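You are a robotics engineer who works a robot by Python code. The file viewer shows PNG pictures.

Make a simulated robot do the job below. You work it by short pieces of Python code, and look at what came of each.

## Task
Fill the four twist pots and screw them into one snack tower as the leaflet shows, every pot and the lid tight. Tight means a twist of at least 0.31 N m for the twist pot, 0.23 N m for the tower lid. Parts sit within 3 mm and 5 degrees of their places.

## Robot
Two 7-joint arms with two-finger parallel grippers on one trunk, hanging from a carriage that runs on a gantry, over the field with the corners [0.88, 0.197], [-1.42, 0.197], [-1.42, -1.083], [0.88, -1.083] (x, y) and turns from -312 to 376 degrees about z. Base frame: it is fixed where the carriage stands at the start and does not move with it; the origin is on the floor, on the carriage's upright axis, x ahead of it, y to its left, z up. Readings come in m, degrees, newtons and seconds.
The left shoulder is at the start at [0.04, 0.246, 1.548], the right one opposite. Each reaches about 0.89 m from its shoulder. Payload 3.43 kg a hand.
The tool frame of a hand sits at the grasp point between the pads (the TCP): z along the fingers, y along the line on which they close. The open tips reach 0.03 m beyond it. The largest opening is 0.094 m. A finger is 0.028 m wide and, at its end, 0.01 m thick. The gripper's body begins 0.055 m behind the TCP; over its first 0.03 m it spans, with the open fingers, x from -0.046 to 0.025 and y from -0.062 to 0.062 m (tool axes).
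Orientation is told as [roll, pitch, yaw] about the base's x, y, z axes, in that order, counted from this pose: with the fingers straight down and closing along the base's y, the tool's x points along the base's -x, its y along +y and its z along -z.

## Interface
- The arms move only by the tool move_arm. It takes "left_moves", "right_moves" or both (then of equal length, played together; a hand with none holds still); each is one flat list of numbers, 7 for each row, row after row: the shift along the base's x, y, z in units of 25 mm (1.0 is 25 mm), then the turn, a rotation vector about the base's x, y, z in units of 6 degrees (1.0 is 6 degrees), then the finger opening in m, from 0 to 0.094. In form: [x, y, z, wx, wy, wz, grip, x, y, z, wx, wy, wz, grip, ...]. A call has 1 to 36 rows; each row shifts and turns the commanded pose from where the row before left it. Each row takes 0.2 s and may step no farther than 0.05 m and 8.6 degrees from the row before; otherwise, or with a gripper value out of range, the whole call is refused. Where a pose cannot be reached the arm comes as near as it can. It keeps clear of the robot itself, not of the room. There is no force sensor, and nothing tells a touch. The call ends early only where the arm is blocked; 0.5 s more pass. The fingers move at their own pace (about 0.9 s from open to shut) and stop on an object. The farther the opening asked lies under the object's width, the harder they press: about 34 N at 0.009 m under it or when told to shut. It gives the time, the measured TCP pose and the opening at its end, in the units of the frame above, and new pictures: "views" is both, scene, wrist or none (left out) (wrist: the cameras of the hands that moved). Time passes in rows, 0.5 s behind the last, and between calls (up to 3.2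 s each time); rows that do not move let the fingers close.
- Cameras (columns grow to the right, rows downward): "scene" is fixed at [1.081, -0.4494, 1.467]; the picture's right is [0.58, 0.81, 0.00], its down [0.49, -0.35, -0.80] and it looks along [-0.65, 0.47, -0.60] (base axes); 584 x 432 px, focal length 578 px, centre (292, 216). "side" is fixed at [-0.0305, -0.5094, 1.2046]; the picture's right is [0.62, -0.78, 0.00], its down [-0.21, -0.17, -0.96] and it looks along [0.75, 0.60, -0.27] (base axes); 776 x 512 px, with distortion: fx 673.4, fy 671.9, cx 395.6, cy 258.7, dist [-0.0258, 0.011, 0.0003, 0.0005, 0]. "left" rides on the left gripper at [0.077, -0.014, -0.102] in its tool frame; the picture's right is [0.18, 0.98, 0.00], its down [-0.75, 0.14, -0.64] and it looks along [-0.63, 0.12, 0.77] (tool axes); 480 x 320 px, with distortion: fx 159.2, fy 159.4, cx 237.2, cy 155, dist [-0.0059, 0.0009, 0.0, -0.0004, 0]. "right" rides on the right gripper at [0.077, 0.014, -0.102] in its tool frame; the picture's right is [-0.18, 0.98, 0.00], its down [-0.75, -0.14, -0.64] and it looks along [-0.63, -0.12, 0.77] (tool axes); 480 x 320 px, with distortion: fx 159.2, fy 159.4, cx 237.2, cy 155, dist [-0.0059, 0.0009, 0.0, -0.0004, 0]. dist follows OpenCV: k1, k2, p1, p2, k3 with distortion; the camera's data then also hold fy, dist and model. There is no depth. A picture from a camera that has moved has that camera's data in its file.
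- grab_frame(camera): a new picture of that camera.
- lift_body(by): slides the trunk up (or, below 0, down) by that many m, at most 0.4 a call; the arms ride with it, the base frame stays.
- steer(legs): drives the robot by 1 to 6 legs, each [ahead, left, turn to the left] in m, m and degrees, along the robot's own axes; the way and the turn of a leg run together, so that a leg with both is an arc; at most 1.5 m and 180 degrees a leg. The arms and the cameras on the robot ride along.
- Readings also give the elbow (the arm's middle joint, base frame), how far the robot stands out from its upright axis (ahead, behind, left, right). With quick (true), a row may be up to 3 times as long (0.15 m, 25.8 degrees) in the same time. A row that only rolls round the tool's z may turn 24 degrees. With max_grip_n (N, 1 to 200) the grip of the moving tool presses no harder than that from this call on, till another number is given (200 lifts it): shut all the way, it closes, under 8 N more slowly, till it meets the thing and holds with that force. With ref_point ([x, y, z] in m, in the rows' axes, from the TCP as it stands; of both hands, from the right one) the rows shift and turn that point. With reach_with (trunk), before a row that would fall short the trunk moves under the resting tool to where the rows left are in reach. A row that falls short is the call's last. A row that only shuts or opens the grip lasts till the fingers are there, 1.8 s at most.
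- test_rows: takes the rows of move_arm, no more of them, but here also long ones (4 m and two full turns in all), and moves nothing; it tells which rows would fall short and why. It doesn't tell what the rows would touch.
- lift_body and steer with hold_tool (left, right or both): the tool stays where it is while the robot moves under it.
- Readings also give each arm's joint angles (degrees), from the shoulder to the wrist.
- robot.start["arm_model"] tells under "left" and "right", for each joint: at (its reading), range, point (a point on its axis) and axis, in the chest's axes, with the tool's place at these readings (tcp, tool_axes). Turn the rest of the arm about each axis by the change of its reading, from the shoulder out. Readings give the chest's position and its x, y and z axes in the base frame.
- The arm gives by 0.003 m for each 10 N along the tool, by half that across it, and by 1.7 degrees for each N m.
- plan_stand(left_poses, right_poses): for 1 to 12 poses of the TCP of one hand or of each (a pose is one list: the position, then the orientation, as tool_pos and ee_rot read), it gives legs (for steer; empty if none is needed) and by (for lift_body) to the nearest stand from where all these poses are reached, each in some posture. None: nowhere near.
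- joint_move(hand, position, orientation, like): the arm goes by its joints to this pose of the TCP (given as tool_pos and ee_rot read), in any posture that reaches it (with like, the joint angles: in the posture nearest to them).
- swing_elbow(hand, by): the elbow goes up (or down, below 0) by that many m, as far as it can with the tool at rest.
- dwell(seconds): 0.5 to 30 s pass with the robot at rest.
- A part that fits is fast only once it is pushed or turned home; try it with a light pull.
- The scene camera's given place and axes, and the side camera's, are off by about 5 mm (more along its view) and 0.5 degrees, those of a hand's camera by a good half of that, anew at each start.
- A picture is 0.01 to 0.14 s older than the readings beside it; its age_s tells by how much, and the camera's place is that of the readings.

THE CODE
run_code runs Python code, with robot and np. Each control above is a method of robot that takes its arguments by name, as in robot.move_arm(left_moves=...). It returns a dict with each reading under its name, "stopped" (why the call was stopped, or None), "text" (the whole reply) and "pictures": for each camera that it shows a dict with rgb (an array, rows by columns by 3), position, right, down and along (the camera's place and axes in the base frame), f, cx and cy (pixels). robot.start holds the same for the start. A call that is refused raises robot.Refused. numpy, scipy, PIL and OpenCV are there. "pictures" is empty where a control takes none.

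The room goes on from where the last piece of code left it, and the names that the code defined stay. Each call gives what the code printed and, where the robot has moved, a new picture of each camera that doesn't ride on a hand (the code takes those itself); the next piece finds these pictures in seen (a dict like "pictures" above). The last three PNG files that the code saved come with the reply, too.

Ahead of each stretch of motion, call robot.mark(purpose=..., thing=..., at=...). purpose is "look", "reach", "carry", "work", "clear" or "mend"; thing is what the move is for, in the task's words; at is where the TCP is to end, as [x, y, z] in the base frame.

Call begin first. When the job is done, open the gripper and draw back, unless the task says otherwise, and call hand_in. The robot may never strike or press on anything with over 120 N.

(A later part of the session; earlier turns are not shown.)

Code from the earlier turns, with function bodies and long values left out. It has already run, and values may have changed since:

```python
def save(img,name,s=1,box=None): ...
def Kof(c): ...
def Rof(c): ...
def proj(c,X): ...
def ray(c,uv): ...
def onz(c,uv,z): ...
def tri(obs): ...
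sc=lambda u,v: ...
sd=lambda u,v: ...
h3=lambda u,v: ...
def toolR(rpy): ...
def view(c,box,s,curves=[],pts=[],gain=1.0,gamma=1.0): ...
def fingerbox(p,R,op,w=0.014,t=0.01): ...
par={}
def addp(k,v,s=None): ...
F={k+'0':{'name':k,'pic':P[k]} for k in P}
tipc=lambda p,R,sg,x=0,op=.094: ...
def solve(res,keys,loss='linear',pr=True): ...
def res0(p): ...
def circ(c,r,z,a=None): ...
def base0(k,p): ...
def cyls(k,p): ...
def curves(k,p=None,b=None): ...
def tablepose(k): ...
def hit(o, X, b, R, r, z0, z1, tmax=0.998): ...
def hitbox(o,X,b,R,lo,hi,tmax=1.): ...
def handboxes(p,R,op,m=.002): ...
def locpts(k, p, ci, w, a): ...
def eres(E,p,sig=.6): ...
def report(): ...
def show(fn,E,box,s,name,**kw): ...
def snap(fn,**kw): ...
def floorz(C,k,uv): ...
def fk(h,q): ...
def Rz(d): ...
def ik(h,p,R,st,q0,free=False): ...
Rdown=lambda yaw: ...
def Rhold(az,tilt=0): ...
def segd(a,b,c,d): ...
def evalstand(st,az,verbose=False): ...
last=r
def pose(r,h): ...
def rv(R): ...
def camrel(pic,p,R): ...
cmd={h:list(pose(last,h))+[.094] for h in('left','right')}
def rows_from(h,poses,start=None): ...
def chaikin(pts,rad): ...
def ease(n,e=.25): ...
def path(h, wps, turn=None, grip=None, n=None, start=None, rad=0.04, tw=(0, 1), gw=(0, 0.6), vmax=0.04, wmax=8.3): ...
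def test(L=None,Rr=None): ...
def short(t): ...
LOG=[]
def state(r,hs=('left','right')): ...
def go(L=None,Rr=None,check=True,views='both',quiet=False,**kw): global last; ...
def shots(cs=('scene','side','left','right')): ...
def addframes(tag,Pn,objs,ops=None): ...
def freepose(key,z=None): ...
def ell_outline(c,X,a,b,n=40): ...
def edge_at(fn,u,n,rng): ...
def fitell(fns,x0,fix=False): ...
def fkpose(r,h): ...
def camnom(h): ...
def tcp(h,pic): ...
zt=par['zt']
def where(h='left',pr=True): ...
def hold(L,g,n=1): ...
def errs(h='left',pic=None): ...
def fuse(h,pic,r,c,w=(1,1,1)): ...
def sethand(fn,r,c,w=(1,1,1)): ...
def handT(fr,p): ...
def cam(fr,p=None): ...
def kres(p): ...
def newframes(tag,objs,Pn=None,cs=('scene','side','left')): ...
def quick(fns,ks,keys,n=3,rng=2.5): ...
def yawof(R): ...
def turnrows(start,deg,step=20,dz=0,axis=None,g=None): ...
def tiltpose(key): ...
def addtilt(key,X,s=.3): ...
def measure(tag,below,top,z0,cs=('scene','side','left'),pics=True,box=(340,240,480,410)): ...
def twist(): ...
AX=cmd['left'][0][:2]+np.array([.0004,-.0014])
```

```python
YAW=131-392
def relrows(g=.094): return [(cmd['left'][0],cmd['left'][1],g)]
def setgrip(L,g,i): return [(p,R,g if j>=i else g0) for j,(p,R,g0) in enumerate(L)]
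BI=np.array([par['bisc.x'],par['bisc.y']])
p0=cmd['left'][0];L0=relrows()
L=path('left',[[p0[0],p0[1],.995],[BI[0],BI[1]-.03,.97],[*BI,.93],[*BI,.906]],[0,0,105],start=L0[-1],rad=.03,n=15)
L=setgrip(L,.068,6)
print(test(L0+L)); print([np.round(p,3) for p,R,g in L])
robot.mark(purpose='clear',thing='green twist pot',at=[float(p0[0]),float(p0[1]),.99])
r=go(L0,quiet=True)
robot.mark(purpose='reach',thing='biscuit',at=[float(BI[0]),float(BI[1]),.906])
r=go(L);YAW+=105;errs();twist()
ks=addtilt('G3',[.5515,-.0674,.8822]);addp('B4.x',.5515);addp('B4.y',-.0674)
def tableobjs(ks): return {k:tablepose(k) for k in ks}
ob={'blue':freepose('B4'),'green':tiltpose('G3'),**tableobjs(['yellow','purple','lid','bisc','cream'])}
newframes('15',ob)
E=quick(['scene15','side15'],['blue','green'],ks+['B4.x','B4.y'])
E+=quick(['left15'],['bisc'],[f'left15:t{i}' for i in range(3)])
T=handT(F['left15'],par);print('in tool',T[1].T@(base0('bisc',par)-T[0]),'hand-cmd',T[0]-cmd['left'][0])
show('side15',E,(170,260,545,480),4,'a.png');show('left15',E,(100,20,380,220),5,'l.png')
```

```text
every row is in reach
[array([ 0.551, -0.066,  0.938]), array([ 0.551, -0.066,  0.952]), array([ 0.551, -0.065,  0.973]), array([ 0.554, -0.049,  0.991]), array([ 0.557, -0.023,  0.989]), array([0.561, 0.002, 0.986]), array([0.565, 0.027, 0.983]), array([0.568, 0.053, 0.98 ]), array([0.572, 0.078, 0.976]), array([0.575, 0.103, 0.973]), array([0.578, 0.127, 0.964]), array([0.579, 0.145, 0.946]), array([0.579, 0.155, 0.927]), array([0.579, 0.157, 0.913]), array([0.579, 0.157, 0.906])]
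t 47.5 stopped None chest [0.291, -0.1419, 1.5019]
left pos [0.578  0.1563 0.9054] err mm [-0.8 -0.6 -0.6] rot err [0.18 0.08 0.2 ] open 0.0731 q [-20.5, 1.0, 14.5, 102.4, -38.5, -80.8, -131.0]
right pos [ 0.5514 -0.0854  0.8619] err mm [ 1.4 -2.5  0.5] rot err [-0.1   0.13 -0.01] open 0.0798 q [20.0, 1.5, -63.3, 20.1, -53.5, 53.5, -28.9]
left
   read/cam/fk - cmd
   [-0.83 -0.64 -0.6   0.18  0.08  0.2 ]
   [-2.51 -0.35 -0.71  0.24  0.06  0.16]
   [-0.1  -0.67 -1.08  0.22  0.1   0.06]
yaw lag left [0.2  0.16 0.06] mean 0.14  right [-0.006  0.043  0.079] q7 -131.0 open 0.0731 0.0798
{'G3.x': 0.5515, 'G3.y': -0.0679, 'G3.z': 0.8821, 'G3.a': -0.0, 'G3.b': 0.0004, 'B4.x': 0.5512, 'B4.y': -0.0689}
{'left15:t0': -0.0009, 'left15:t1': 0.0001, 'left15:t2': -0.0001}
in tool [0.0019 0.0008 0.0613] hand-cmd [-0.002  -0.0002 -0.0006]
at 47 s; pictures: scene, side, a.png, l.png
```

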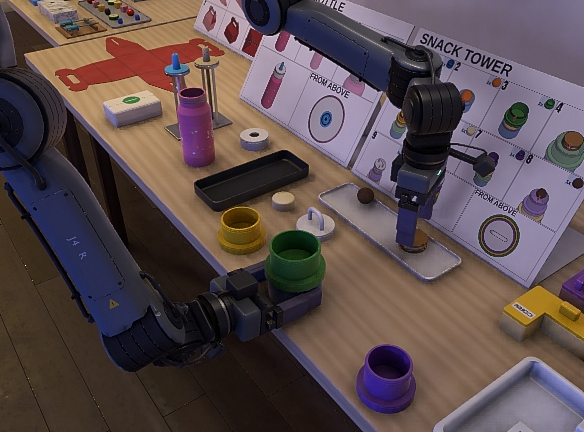

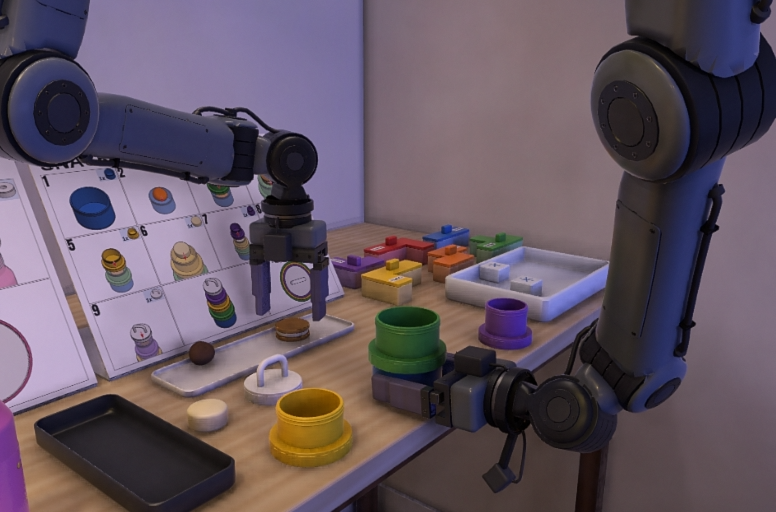

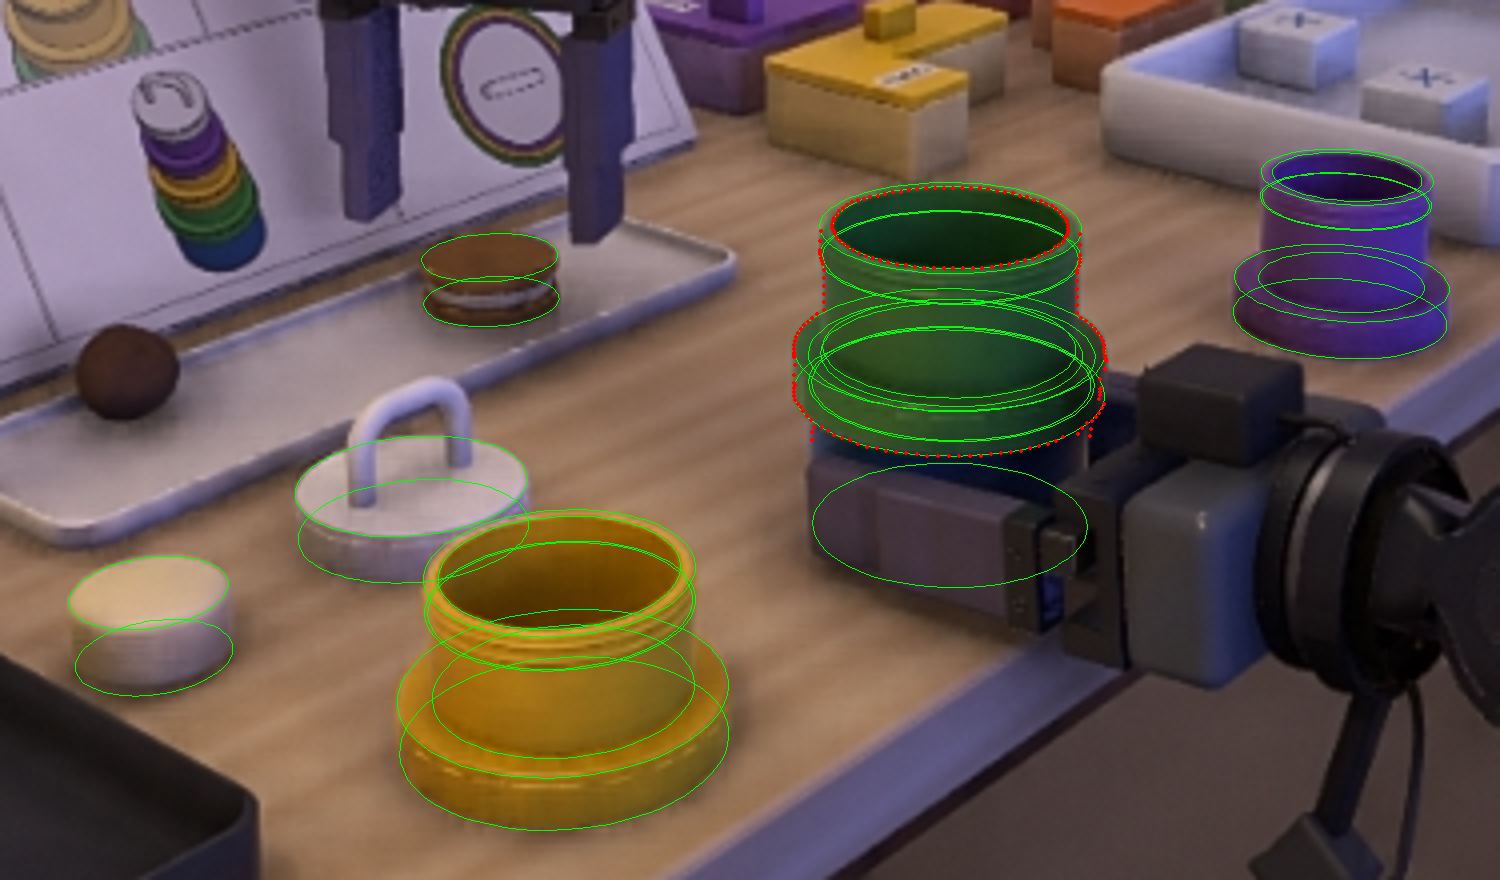

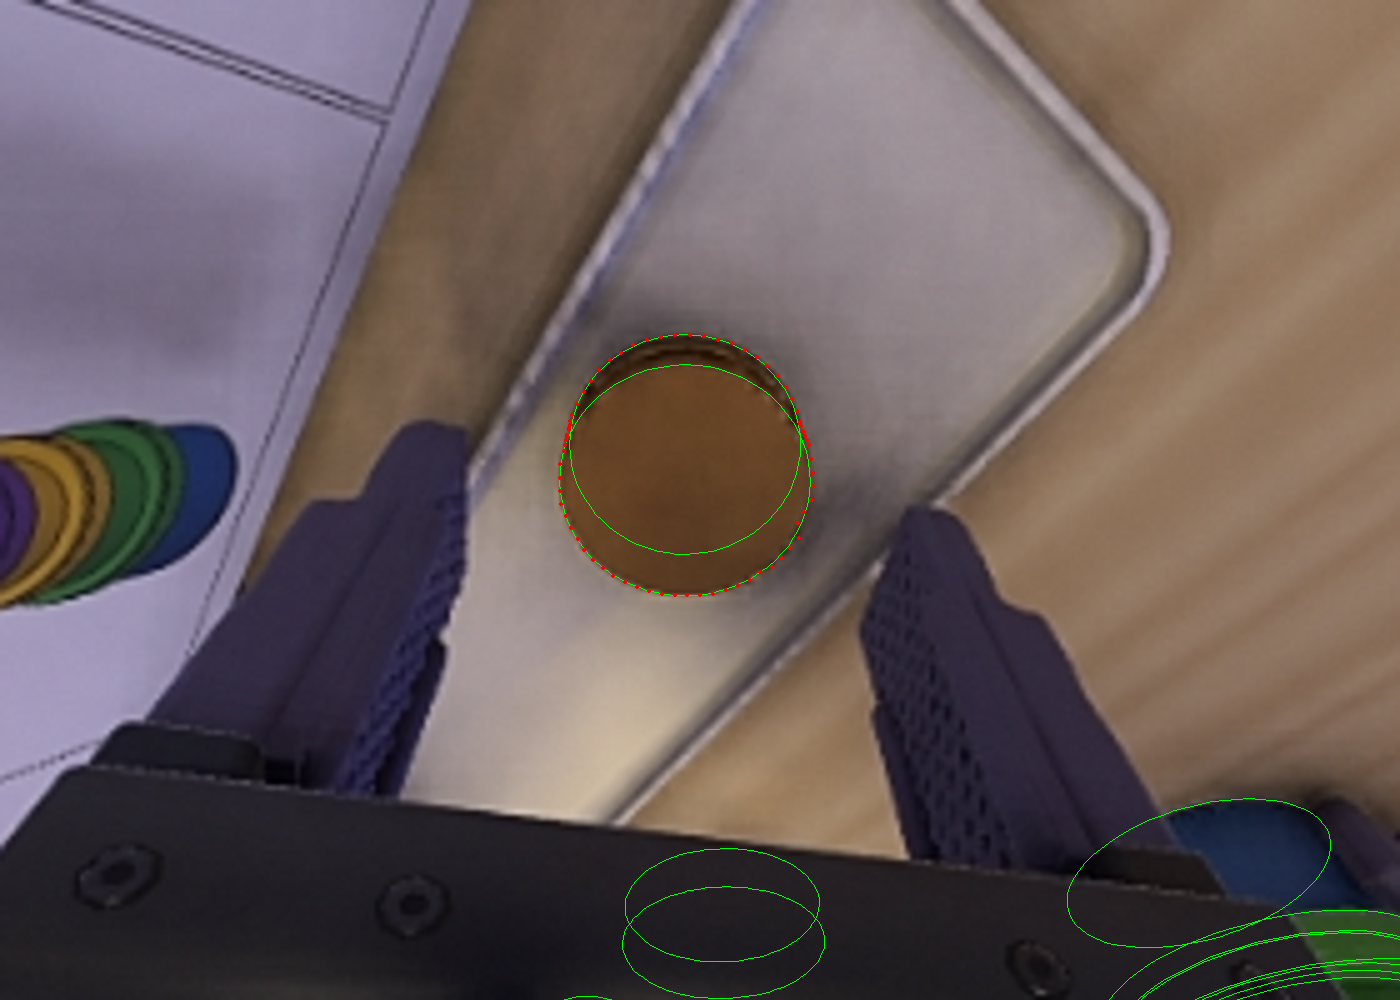

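```python
Cs,Cd=cam(F['scene0']),cam(F['side0'])
rim=[tri([(Cs,sc(1301,455)),(Cd,sd(672,175))]),tri([(Cs,sc(596,133)),(Cd,sd(150,488))]),tri([(Cs,sc(750,69)),(Cd,sd(12,413))])];print(rim)
assert max(x[0][2] for x in rim)<.8505
tg=[BI[0]+.0017,BI[1]+.0001,.8830]
robot.mark(purpose='reach',thing='biscuit',at=[float(v) for v in tg])
r=go(hold(path('left',[tg],n=3),0.0),max_grip_n=5);errs()
newframes('16',ob);view(cam(F['side16']),(240,280,350,370),9,gamma=.7).save('a.png');view(cam(F['left16']),(130,60,340,200),5,gamma=.7).save('l.png')
```

```text
[(array([0.6573, 0.1852, 0.8479]), [array([-0. ,  0.1]), array([-0.1, -0.1])]), (array([0.3753, 0.115 , 0.847 ]), [array([ 0.1, -0.4]), array([0.4, 0.6])]), (array([0.3773, 0.1888, 0.8482]), [array([ 0.1, -0.3]), array([0.3, 0.4])])]
t 50.8 stopped None chest [0.291, -0.1419, 1.5019]
left pos [0.5792 0.156  0.8827] err mm [-1.3 -1.  -0.3] rot err [ 0.04 -0.09  0.2 ] open 0.0469 q [-19.9, 4.6, 10.9, 97.8, -35.8, -76.5, -129.6]
right pos [ 0.5514 -0.0854  0.8619] err mm [ 1.4 -2.5  0.5] rot err [-0.1   0.13 -0.01] open 0.0798 q [20.0, 1.5, -63.3, 20.1, -53.5, 53.5, -28.9]
left
   read/cam/fk - cmd
   [-1.33 -1.04 -0.3   0.04 -0.09  0.2 ]
   [-1.98 -0.94  0.07  0.15 -0.02  0.02]
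   [-0.1  -0.34 -1.06  0.11  0.04  0.04]
at 51 s; pictures: scene, side, a.png, l.png
```

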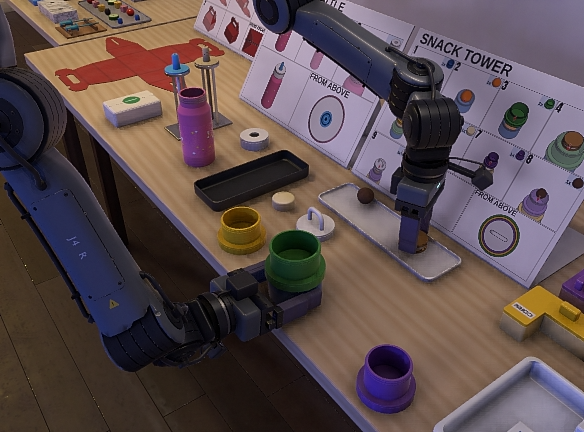

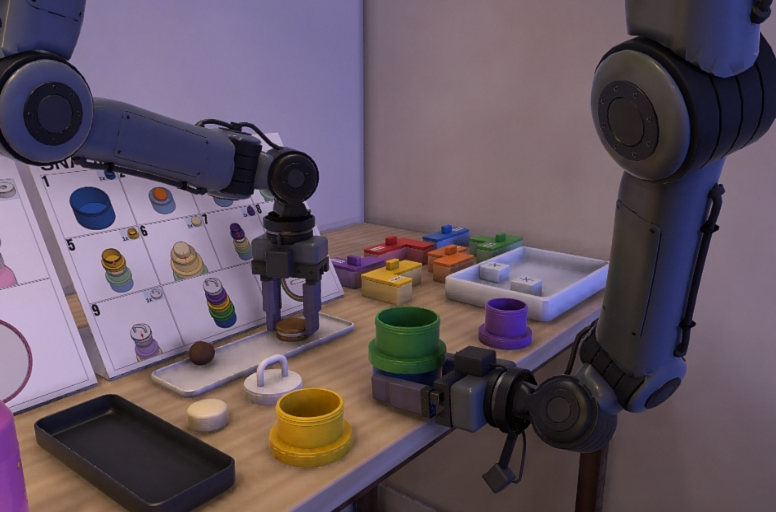

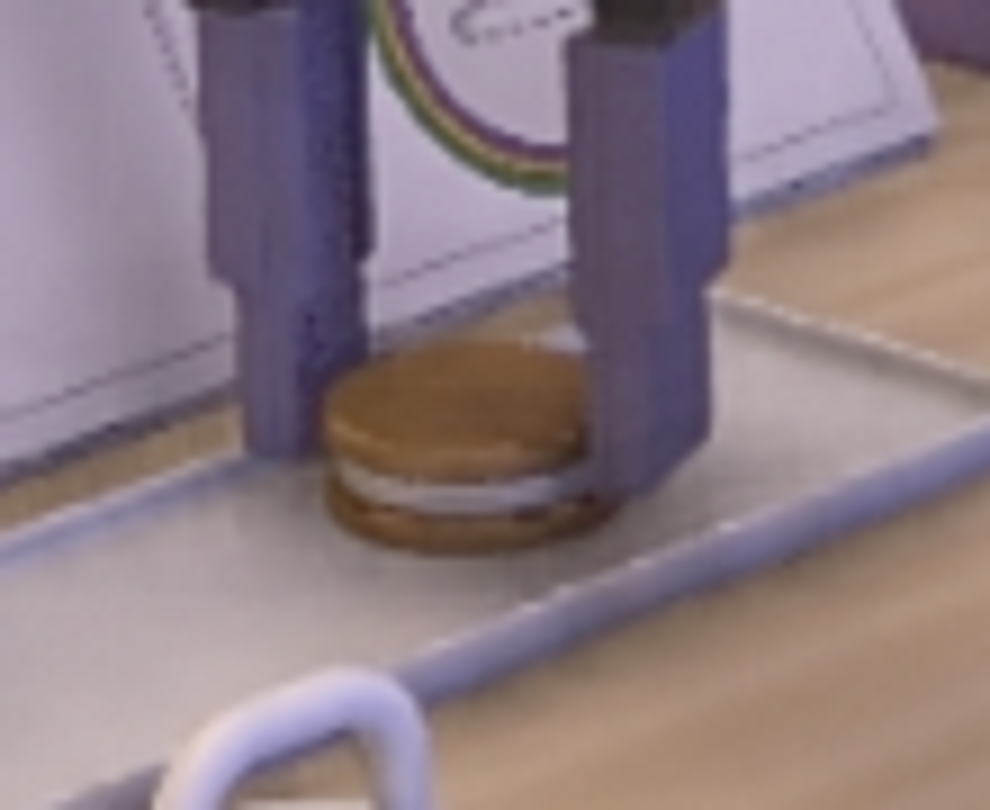

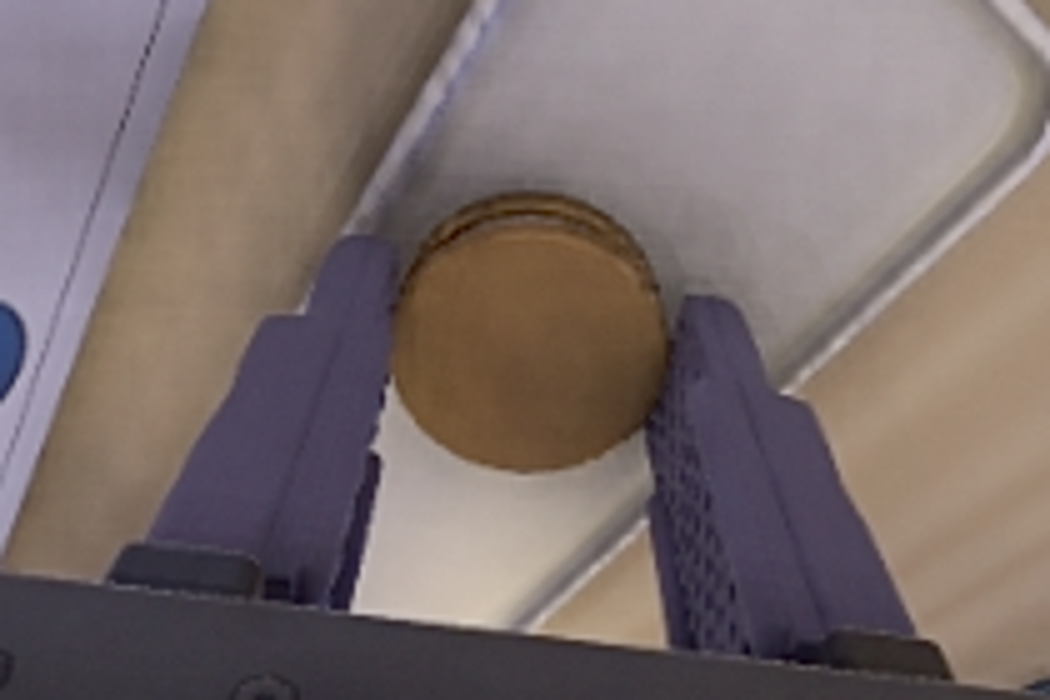

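```python
B=np.array([.5514,-.0682]);p0=cmd['left'][0]
tg=[.5519,-.0675,.9655]
L=path('left',[[p0[0],p0[1],.94],[.565,.04,.995],[*tg[:2],.995],tg],[0,0,105],rad=.03,n=16)
robot.mark(purpose='carry',thing='biscuit',at=tg)
r=go(L);YAW+=105;errs()
ks=addtilt('K1',[*B,.9265],3)
ob={'blue':freepose('B4'),'green':tiltpose('G3'),'bisc':tiltpose('K1')};newframes('17',ob)
E=quick(['left17'],['green'],[f'left17:t{i}' for i in range(3)])
E+=quick(['left17','scene17','side17'],['bisc'],ks)
show('side17',E,(340,240,480,410),6,'a.png');show('left17',E,(130,50,340,200),6,'l.png',gamma=.7)
```

```text
t 54.4 stopped None chest [0.291, -0.1418, 1.502]
left pos [ 0.5515 -0.0692  0.965 ] err mm [-0.4 -1.7 -0.5] rot err [ 0.05 -0.22 -0.1 ] open 0.0469 q [-13.9, 13.1, -40.6, 111.2, 11.6, -92.1, -20.3]
right pos [ 0.5514 -0.0854  0.8619] err mm [ 1.4 -2.5  0.5] rot err [-0.1   0.13 -0.01] open 0.0798 q [20.0, 1.5, -63.4, 20.1, -53.4, 53.5, -28.9]
left
   read/cam/fk - cmd
   [-0.4  -1.7  -0.5   0.05 -0.22 -0.1 ]
   [-1.68 -2.64 -0.88  0.13 -0.22 -0.11]
   [ 0.   -2.32 -1.22  0.05 -0.24 -0.11]
{'left17:t0': -0.0002, 'left17:t1': -0.001, 'left17:t2': -0.0002}
{'K1.x': 0.5513, 'K1.y': -0.0698, 'K1.z': 0.9265, 'K1.a': 0.0074, 'K1.b': -0.0137}
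at 54 s; pictures: scene, side, a.png, l.png
```

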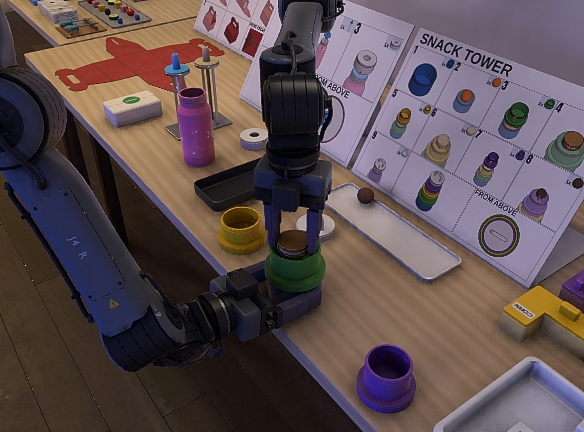

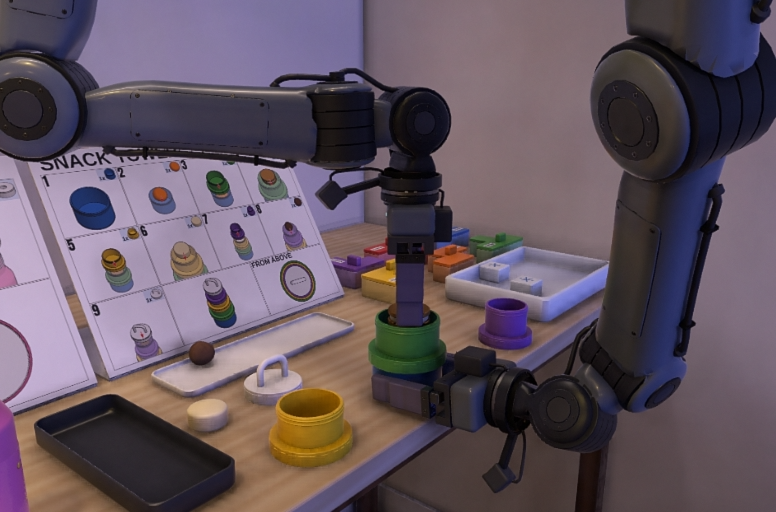

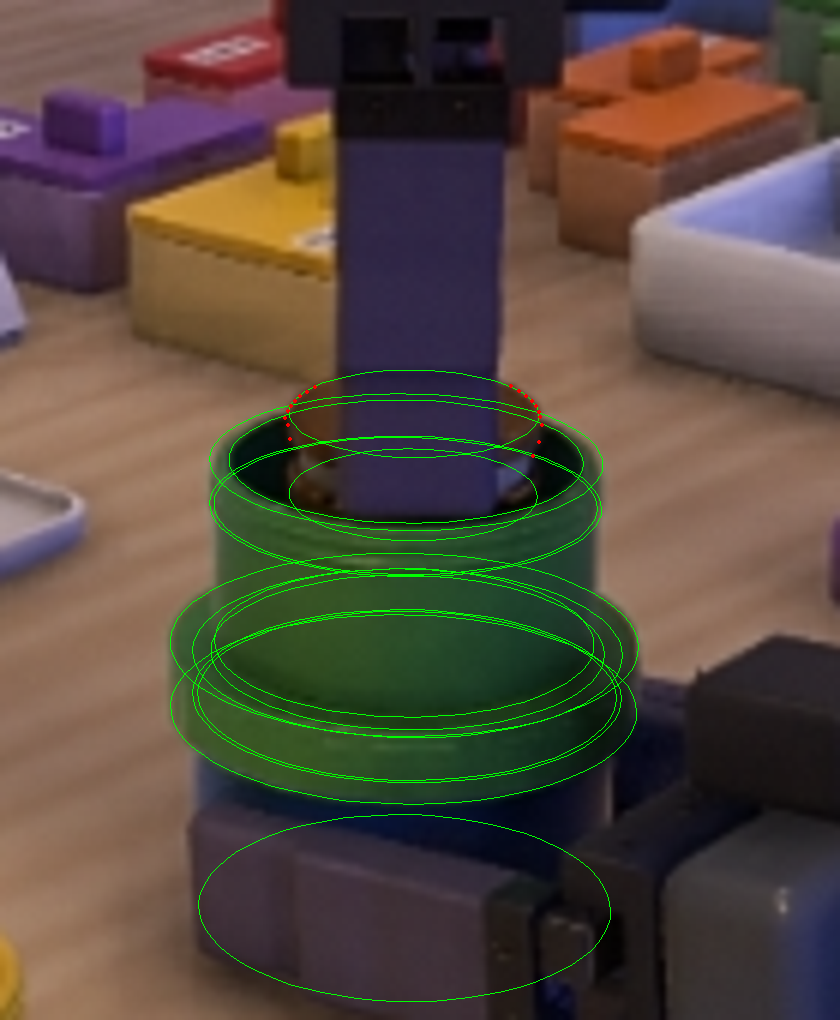

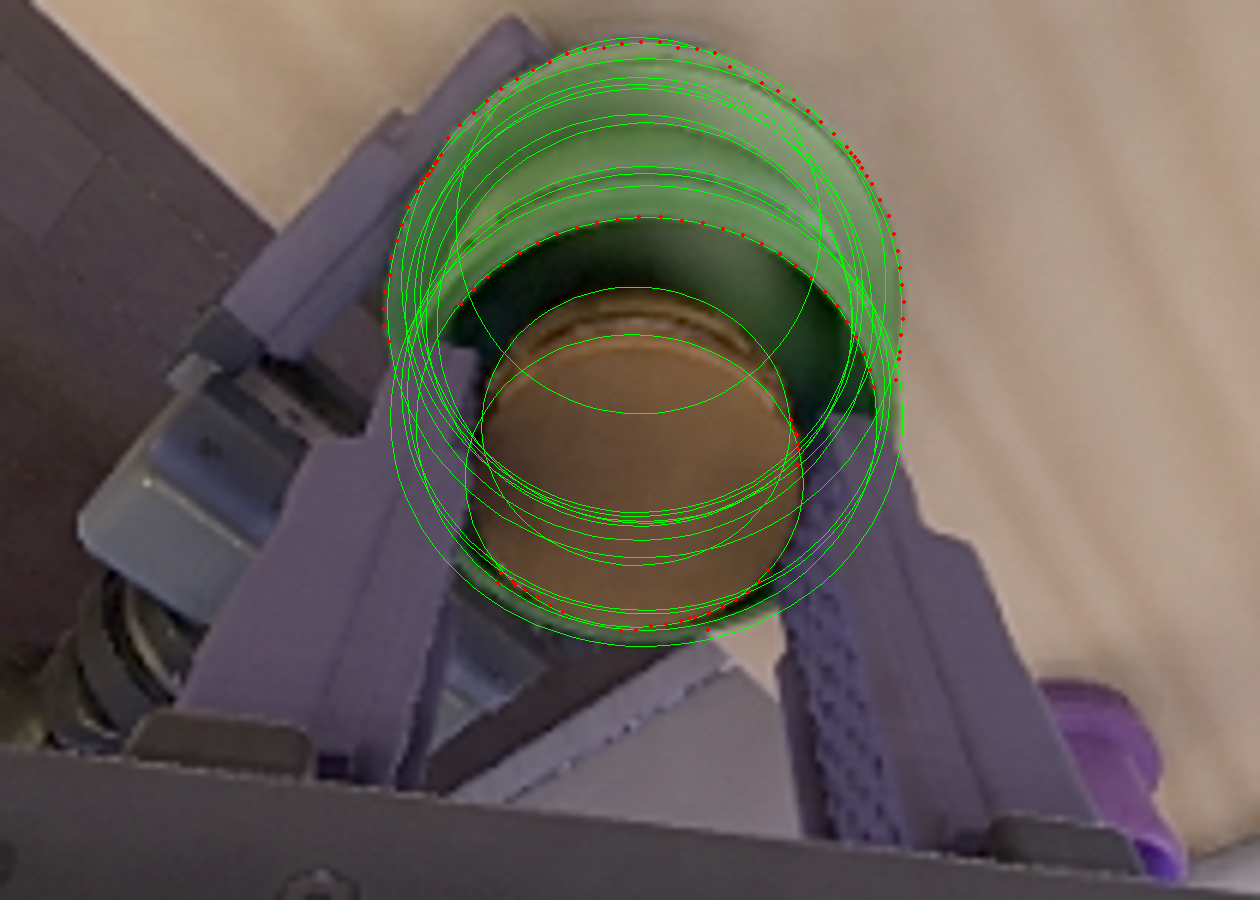

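```python
p0=cmd['left'][0]+[.0002,.002,0];R0=cmd['left'][1]
robot.mark(purpose='clear',thing='biscuit',at=[float(v) for v in p0])
r=go([(p0,R0,0.),(p0,R0,0.),(p0,R0,.088)])
ks=addtilt('K2',[*B,.8977],3)
ob={'green':tiltpose('G3')};newframes('18',ob)
E=quick(['left18'],['green'],[f'left18:t{i}' for i in range(3)])
F['left18']['obj']={'bisc':tiltpose('K2')};addp('K2.z',.8977,.0005)
E=quick(['left18'],['bisc'],ks[:3],rng=4)
show('left18',E,(130,50,340,200),6,'l.png',gamma=.55);view(cam(F['scene18']),(240,200,350,330),7,gamma=.6).save('a.png')
```

```text
t 55.9 stopped None chest [0.291, -0.1419, 1.502]
left pos [ 0.5509 -0.0671  0.9645] err mm [-1.2 -1.6 -1. ] rot err [ 0.05 -0.22 -0.1 ] open 0.0875 q [-14.3, 13.2, -40.1, 111.3, 11.5, -91.9, -20.7]
right pos [ 0.5514 -0.0854  0.8619] err mm [ 1.4 -2.5  0.5] rot err [-0.1   0.13 -0.01] open 0.0798 q [20.0, 1.5, -63.4, 20.1, -53.4, 53.5, -28.9]
{'left18:t0': -0.0007, 'left18:t1': -0.0003, 'left18:t2': -0.0005}
{'K2.x': 0.5514, 'K2.y': -0.0675, 'K2.z': 0.8973}
at 56 s; pictures: scene, side, l.png, a.png
```

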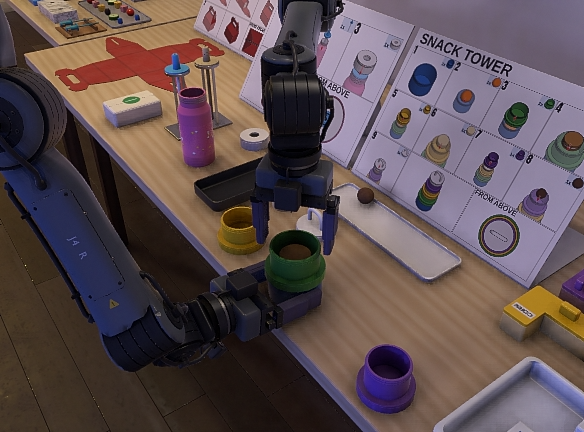

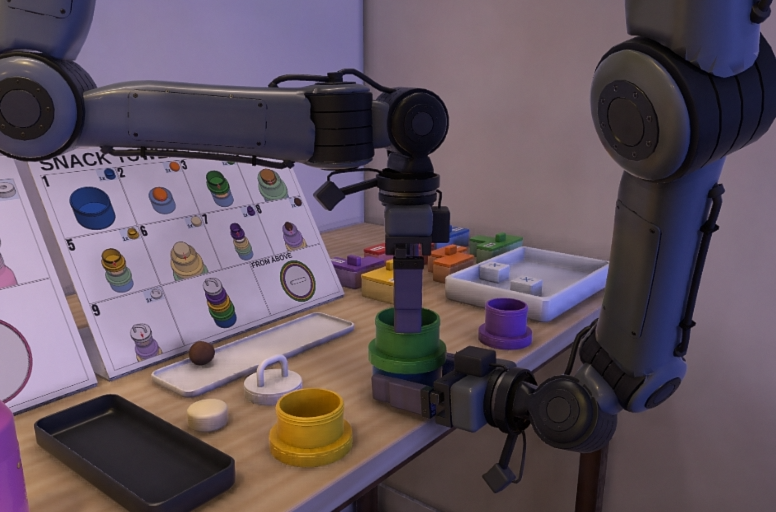

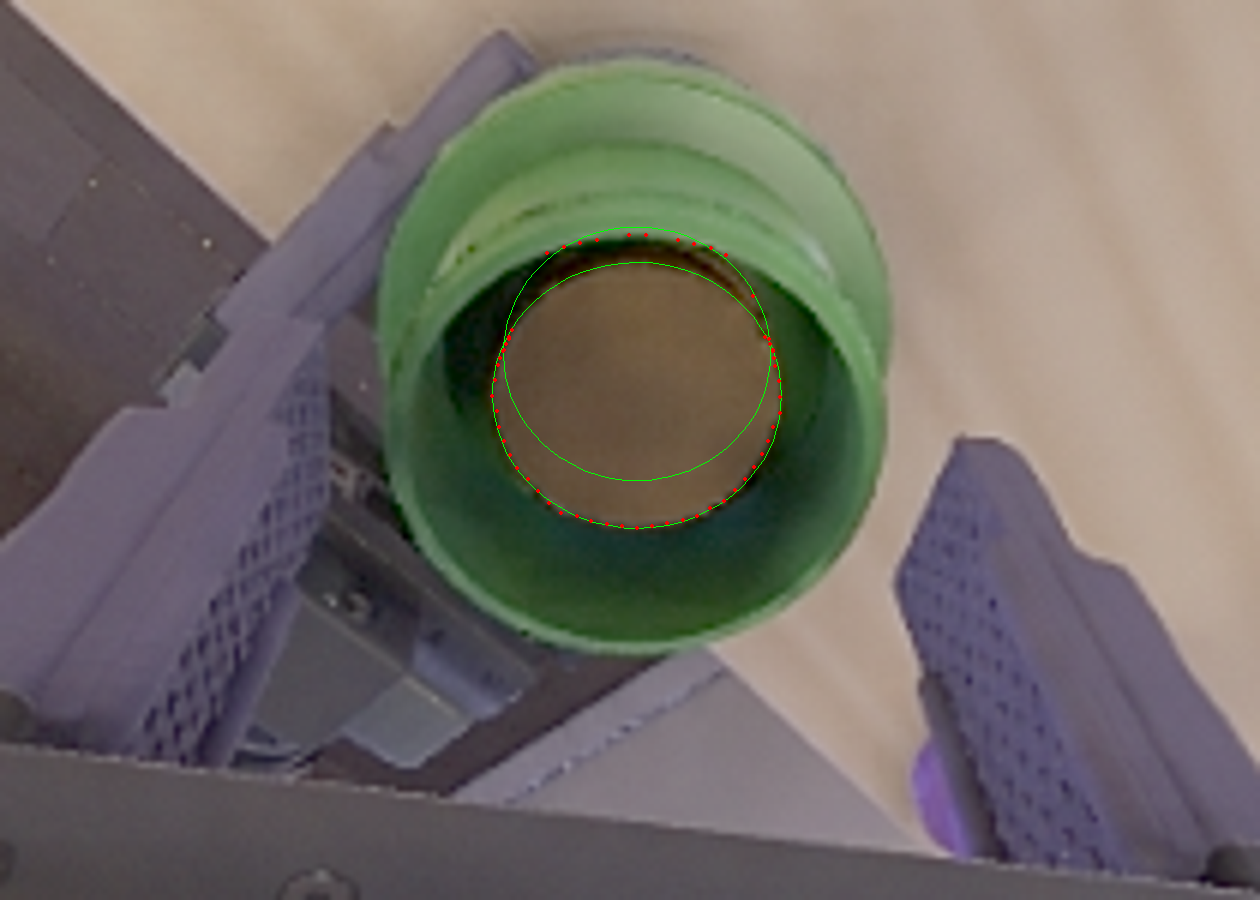

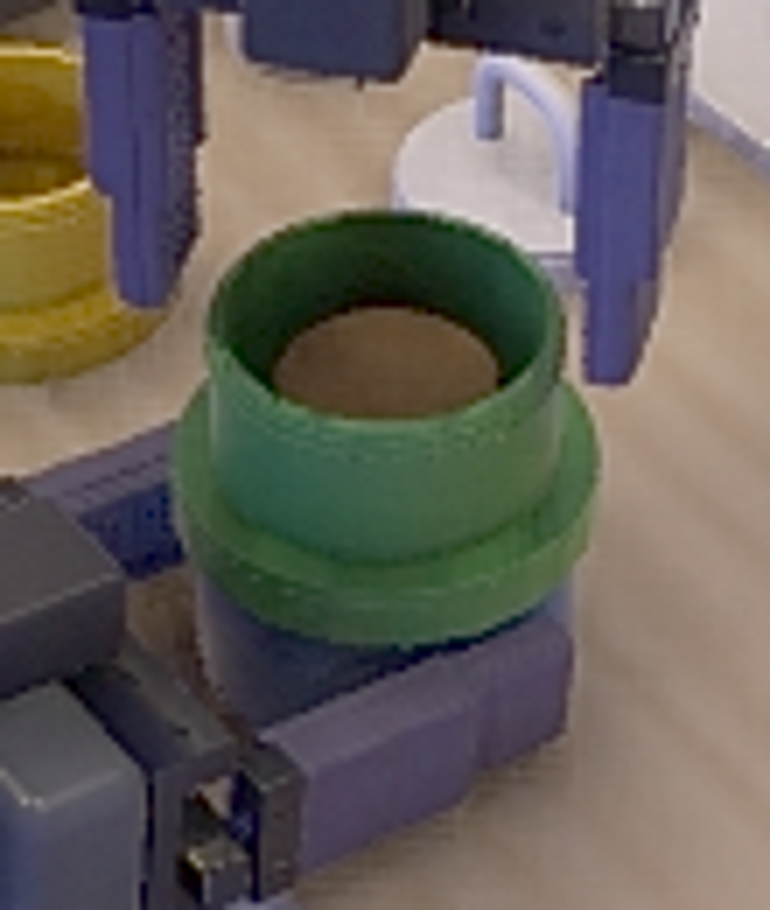

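```python
YE=np.array([par['yellow.x'],par['yellow.y']]);p0=cmd['left'][0]
L=path('left',[[p0[0],p0[1],.985],[YE[0]+.02,YE[1],.975],[*YE,.95],[*YE,.928]],[0,0,95],rad=.025,n=13)
L2=path('left',[[*YE,.885]],start=L[-1],n=1);L3=path('left',[[*YE,1.01],[*B,1.01],[*B,.975]],[0,0,95],start=L2[-1],n=8);L4=turnrows(L3[-1],-410,30)
print(len(L+L2+L3+L4),test(L+L2+L3+L4))
robot.mark(purpose='reach',thing='yellow twist pot',at=[float(YE[0]),float(YE[1]),.928])
r=go(L);YAW+=95;errs()
def hover(tag,k,ob):
    newframes(tag,ob)
    E=quick(['scene'+tag,'side'+tag],[k],[k+'.x',k+'.y'])
    E+=quick(['left'+tag],[k],[f'left{tag}:t{i}' for i in range(3)])
    T=handT(F['left'+tag],par);b=base0(k,par);print('in tool',T[1].T@(b-T[0]),'hand-cmd',T[0]-cmd['left'][0],'needed shift',(b-T[0])[:2])
    show('left'+tag,E,(100,20,380,220),5,'l.png',gamma=.7);return (b-T[0])[:2],T[0]-cmd['left'][0]
tower={'blue':freepose('B4'),'green':tiltpose('G3')}
d,e=hover('19','yellow',{**tower,**tableobjs(['yellow','lid','cream','purple'])})
```

```text
36 left hand would fall short: row 36 (row 36: joint 5, 7 at its end (1 is at the shoulder); short by 0.002 m and 7.0 degrees; another posture of the arm reaches the last pose; with reach_with the robot looks for a place from which the rows are in reach)
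t 59.0 stopped None chest [0.291, -0.1418, 1.502]
left pos [ 0.3927 -0.0677  0.9281] err mm [-1.3 -0.6  0.1] rot err [0.07 0.21 0.3 ] open 0.0875 q [-18.0, 26.1, -69.3, 113.4, 49.1, -79.5, 67.1]
right pos [ 0.5513 -0.0854  0.8619] err mm [ 1.3 -2.5  0.5] rot err [-0.1   0.14 -0.01] open 0.0798 q [20.0, 1.5, -63.4, 20.1, -53.4, 53.5, -28.9]
left
   read/cam/fk - cmd
   [-1.25 -0.56  0.1   0.07  0.21  0.3 ]
   [ 0.18 -0.79 -0.03 -0.02  0.14  0.32]
   [-0.04 -1.01 -0.21 -0.01  0.2   0.32]
{'yellow.x': 0.394, 'yellow.y': -0.0671}
{'left19:t0': -0.0007, 'left19:t1': -0.0006, 'left19:t2': 0.0001}
in tool [-0.0016 -0.0002  0.0884] hand-cmd [-0.0011 -0.001   0.0001] needed shift [0.0011 0.001 ]
at 59 s; pictures: scene, side, l.png
```

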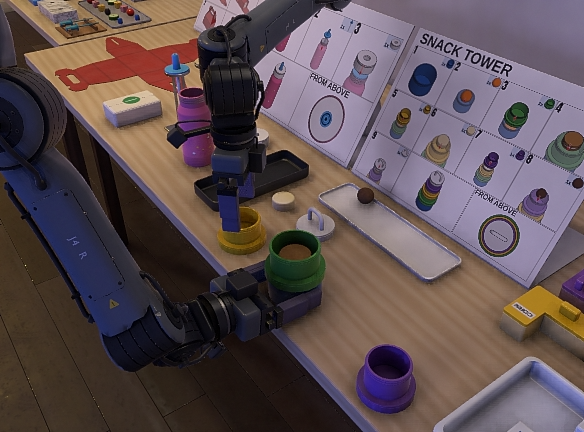

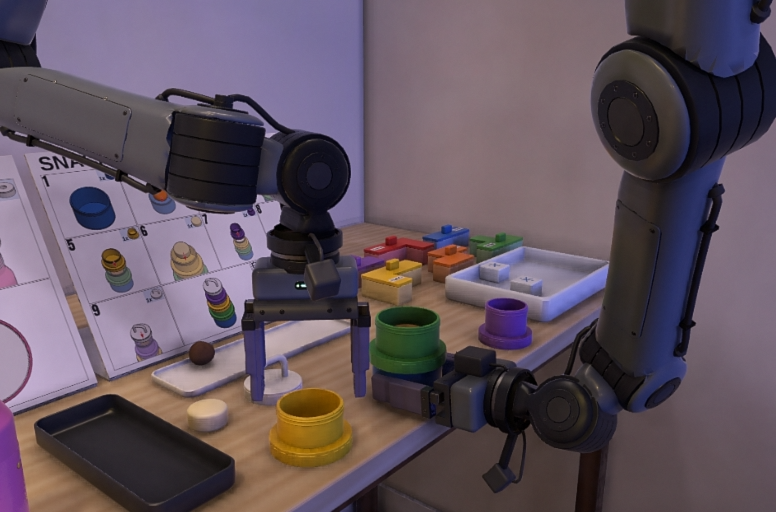

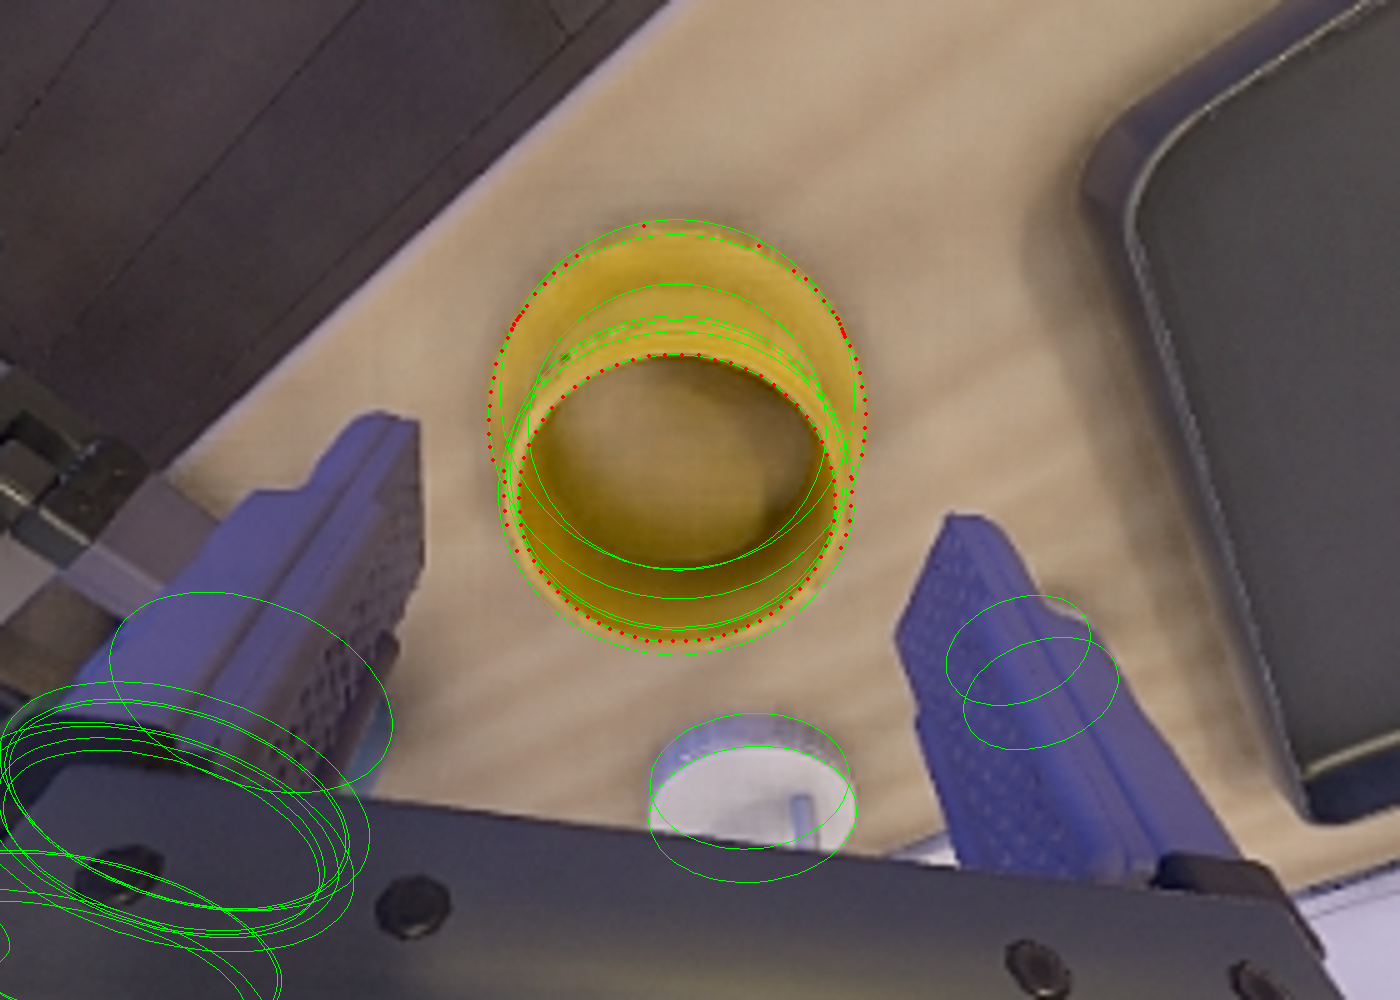

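```python
tg=np.r_[cmd['left'][0][:2]+d,.8895]
robot.mark(purpose='reach',thing='yellow twist pot',at=[float(v) for v in tg])
r=go(hold(hold(path('left',[tg],n=4),cmd['left'][2]),0.0),max_grip_n=15)
assert .062<r['left_opening']<.070
t2=np.r_[B+[.0006,.0008],.9885]
L=path('left',[[tg[0],tg[1],.96],[.45,B[1],1.008],[*t2[:2],1.008],t2],[0,0,108],rad=.03,n=15)
L3=path('left',[t2-[0,0,.014]],start=L[-1],n=1);L4=turnrows(L3[-1],-405,27)
print(test(L+L3+L4));print([np.round(p,3) for p,R,g in L])
robot.mark(purpose='carry',thing='yellow twist pot',at=[float(v) for v in t2])
r=go(L);YAW+=108;errs();twist()
X=measure('20',tower,'yellow',.938,box=(340,200,480,400))
E=quick(['scene20','side20'],['green'],['G3.x','G3.y','G3.z'])
```

```text
t 61.9 stopped None chest [0.291, -0.1418, 1.502]
left pos [ 0.3934 -0.0672  0.8894] err mm [-1.6 -1.1 -0.1] rot err [0.07 0.21 0.2 ] open 0.0649 q [-25.7, 20.5, -57.3, 106.6, 39.3, -72.4, 65.3]
right pos [ 0.5514 -0.0854  0.8619] err mm [ 1.4 -2.5  0.5] rot err [-0.1   0.13 -0.01] open 0.0798 q [20.0, 1.5, -63.4, 20.1, -53.4, 53.6, -28.9]
every row is in reach
[array([ 0.395, -0.066,  0.895]), array([ 0.395, -0.066,  0.907]), array([ 0.395, -0.066,  0.923]), array([ 0.396, -0.066,  0.944]), array([ 0.404, -0.066,  0.963]), array([ 0.417, -0.067,  0.979]), array([ 0.432, -0.068,  0.992]), array([ 0.45 , -0.068,  1.002]), array([ 0.47 , -0.068,  1.007]), array([ 0.491, -0.068,  1.008]), array([ 0.511, -0.068,  1.008]), array([ 0.532, -0.068,  1.008]), array([ 0.548, -0.067,  1.004]), array([ 0.552, -0.067,  0.994]), array([ 0.552, -0.067,  0.988])]
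t 65.4 stopped None chest [0.291, -0.1418, 1.5022]
left pos [ 0.5507 -0.0682  0.9876] err mm [-1.3 -0.8 -0.9] rot err [ 0.14  0.04 -0.3 ] open 0.0648 q [2.1, 19.0, -64.6, 110.4, 68.2, -100.9, 149.7]
right pos [ 0.5512 -0.0864  0.8617] err mm [ 1.2 -3.5  0.3] rot err [-0.1   0.13 -0.01] open 0.0798 q [20.0, 1.5, -63.4, 20.0, -53.4, 53.6, -29.0]
left
   read/cam/fk - cmd
   [-1.3  -0.8  -0.9   0.14  0.04 -0.3 ]
   [-1.77  0.49 -2.02  0.06  0.12 -0.21]
   [-0.37 -0.59 -1.85  0.01  0.19 -0.23]
yaw lag left [-0.3  -0.21 -0.23] mean -0.25  right [-0.006  0.055  0.057] q7 149.7 open 0.0648 0.0798
{'M20.x': 0.551, 'M20.y': -0.0674, 'M20.z': 0.9373, 'M20.a': 0.0026, 'M20.b': -0.0003}
{'left20:t0': -0.0, 'left20:t1': 0.0003, 'left20:t2': -0.0002}
in tool [0.0002 0.0002 0.0501] hand-cmd [-0.001   0.0002 -0.0011] base-cmd [-0.001  -0.     -0.0512]
{'G3.x': 0.5509, 'G3.y': -0.0681, 'G3.z': 0.8822}
at 65 s; pictures: scene, side, a.png, l.png
```

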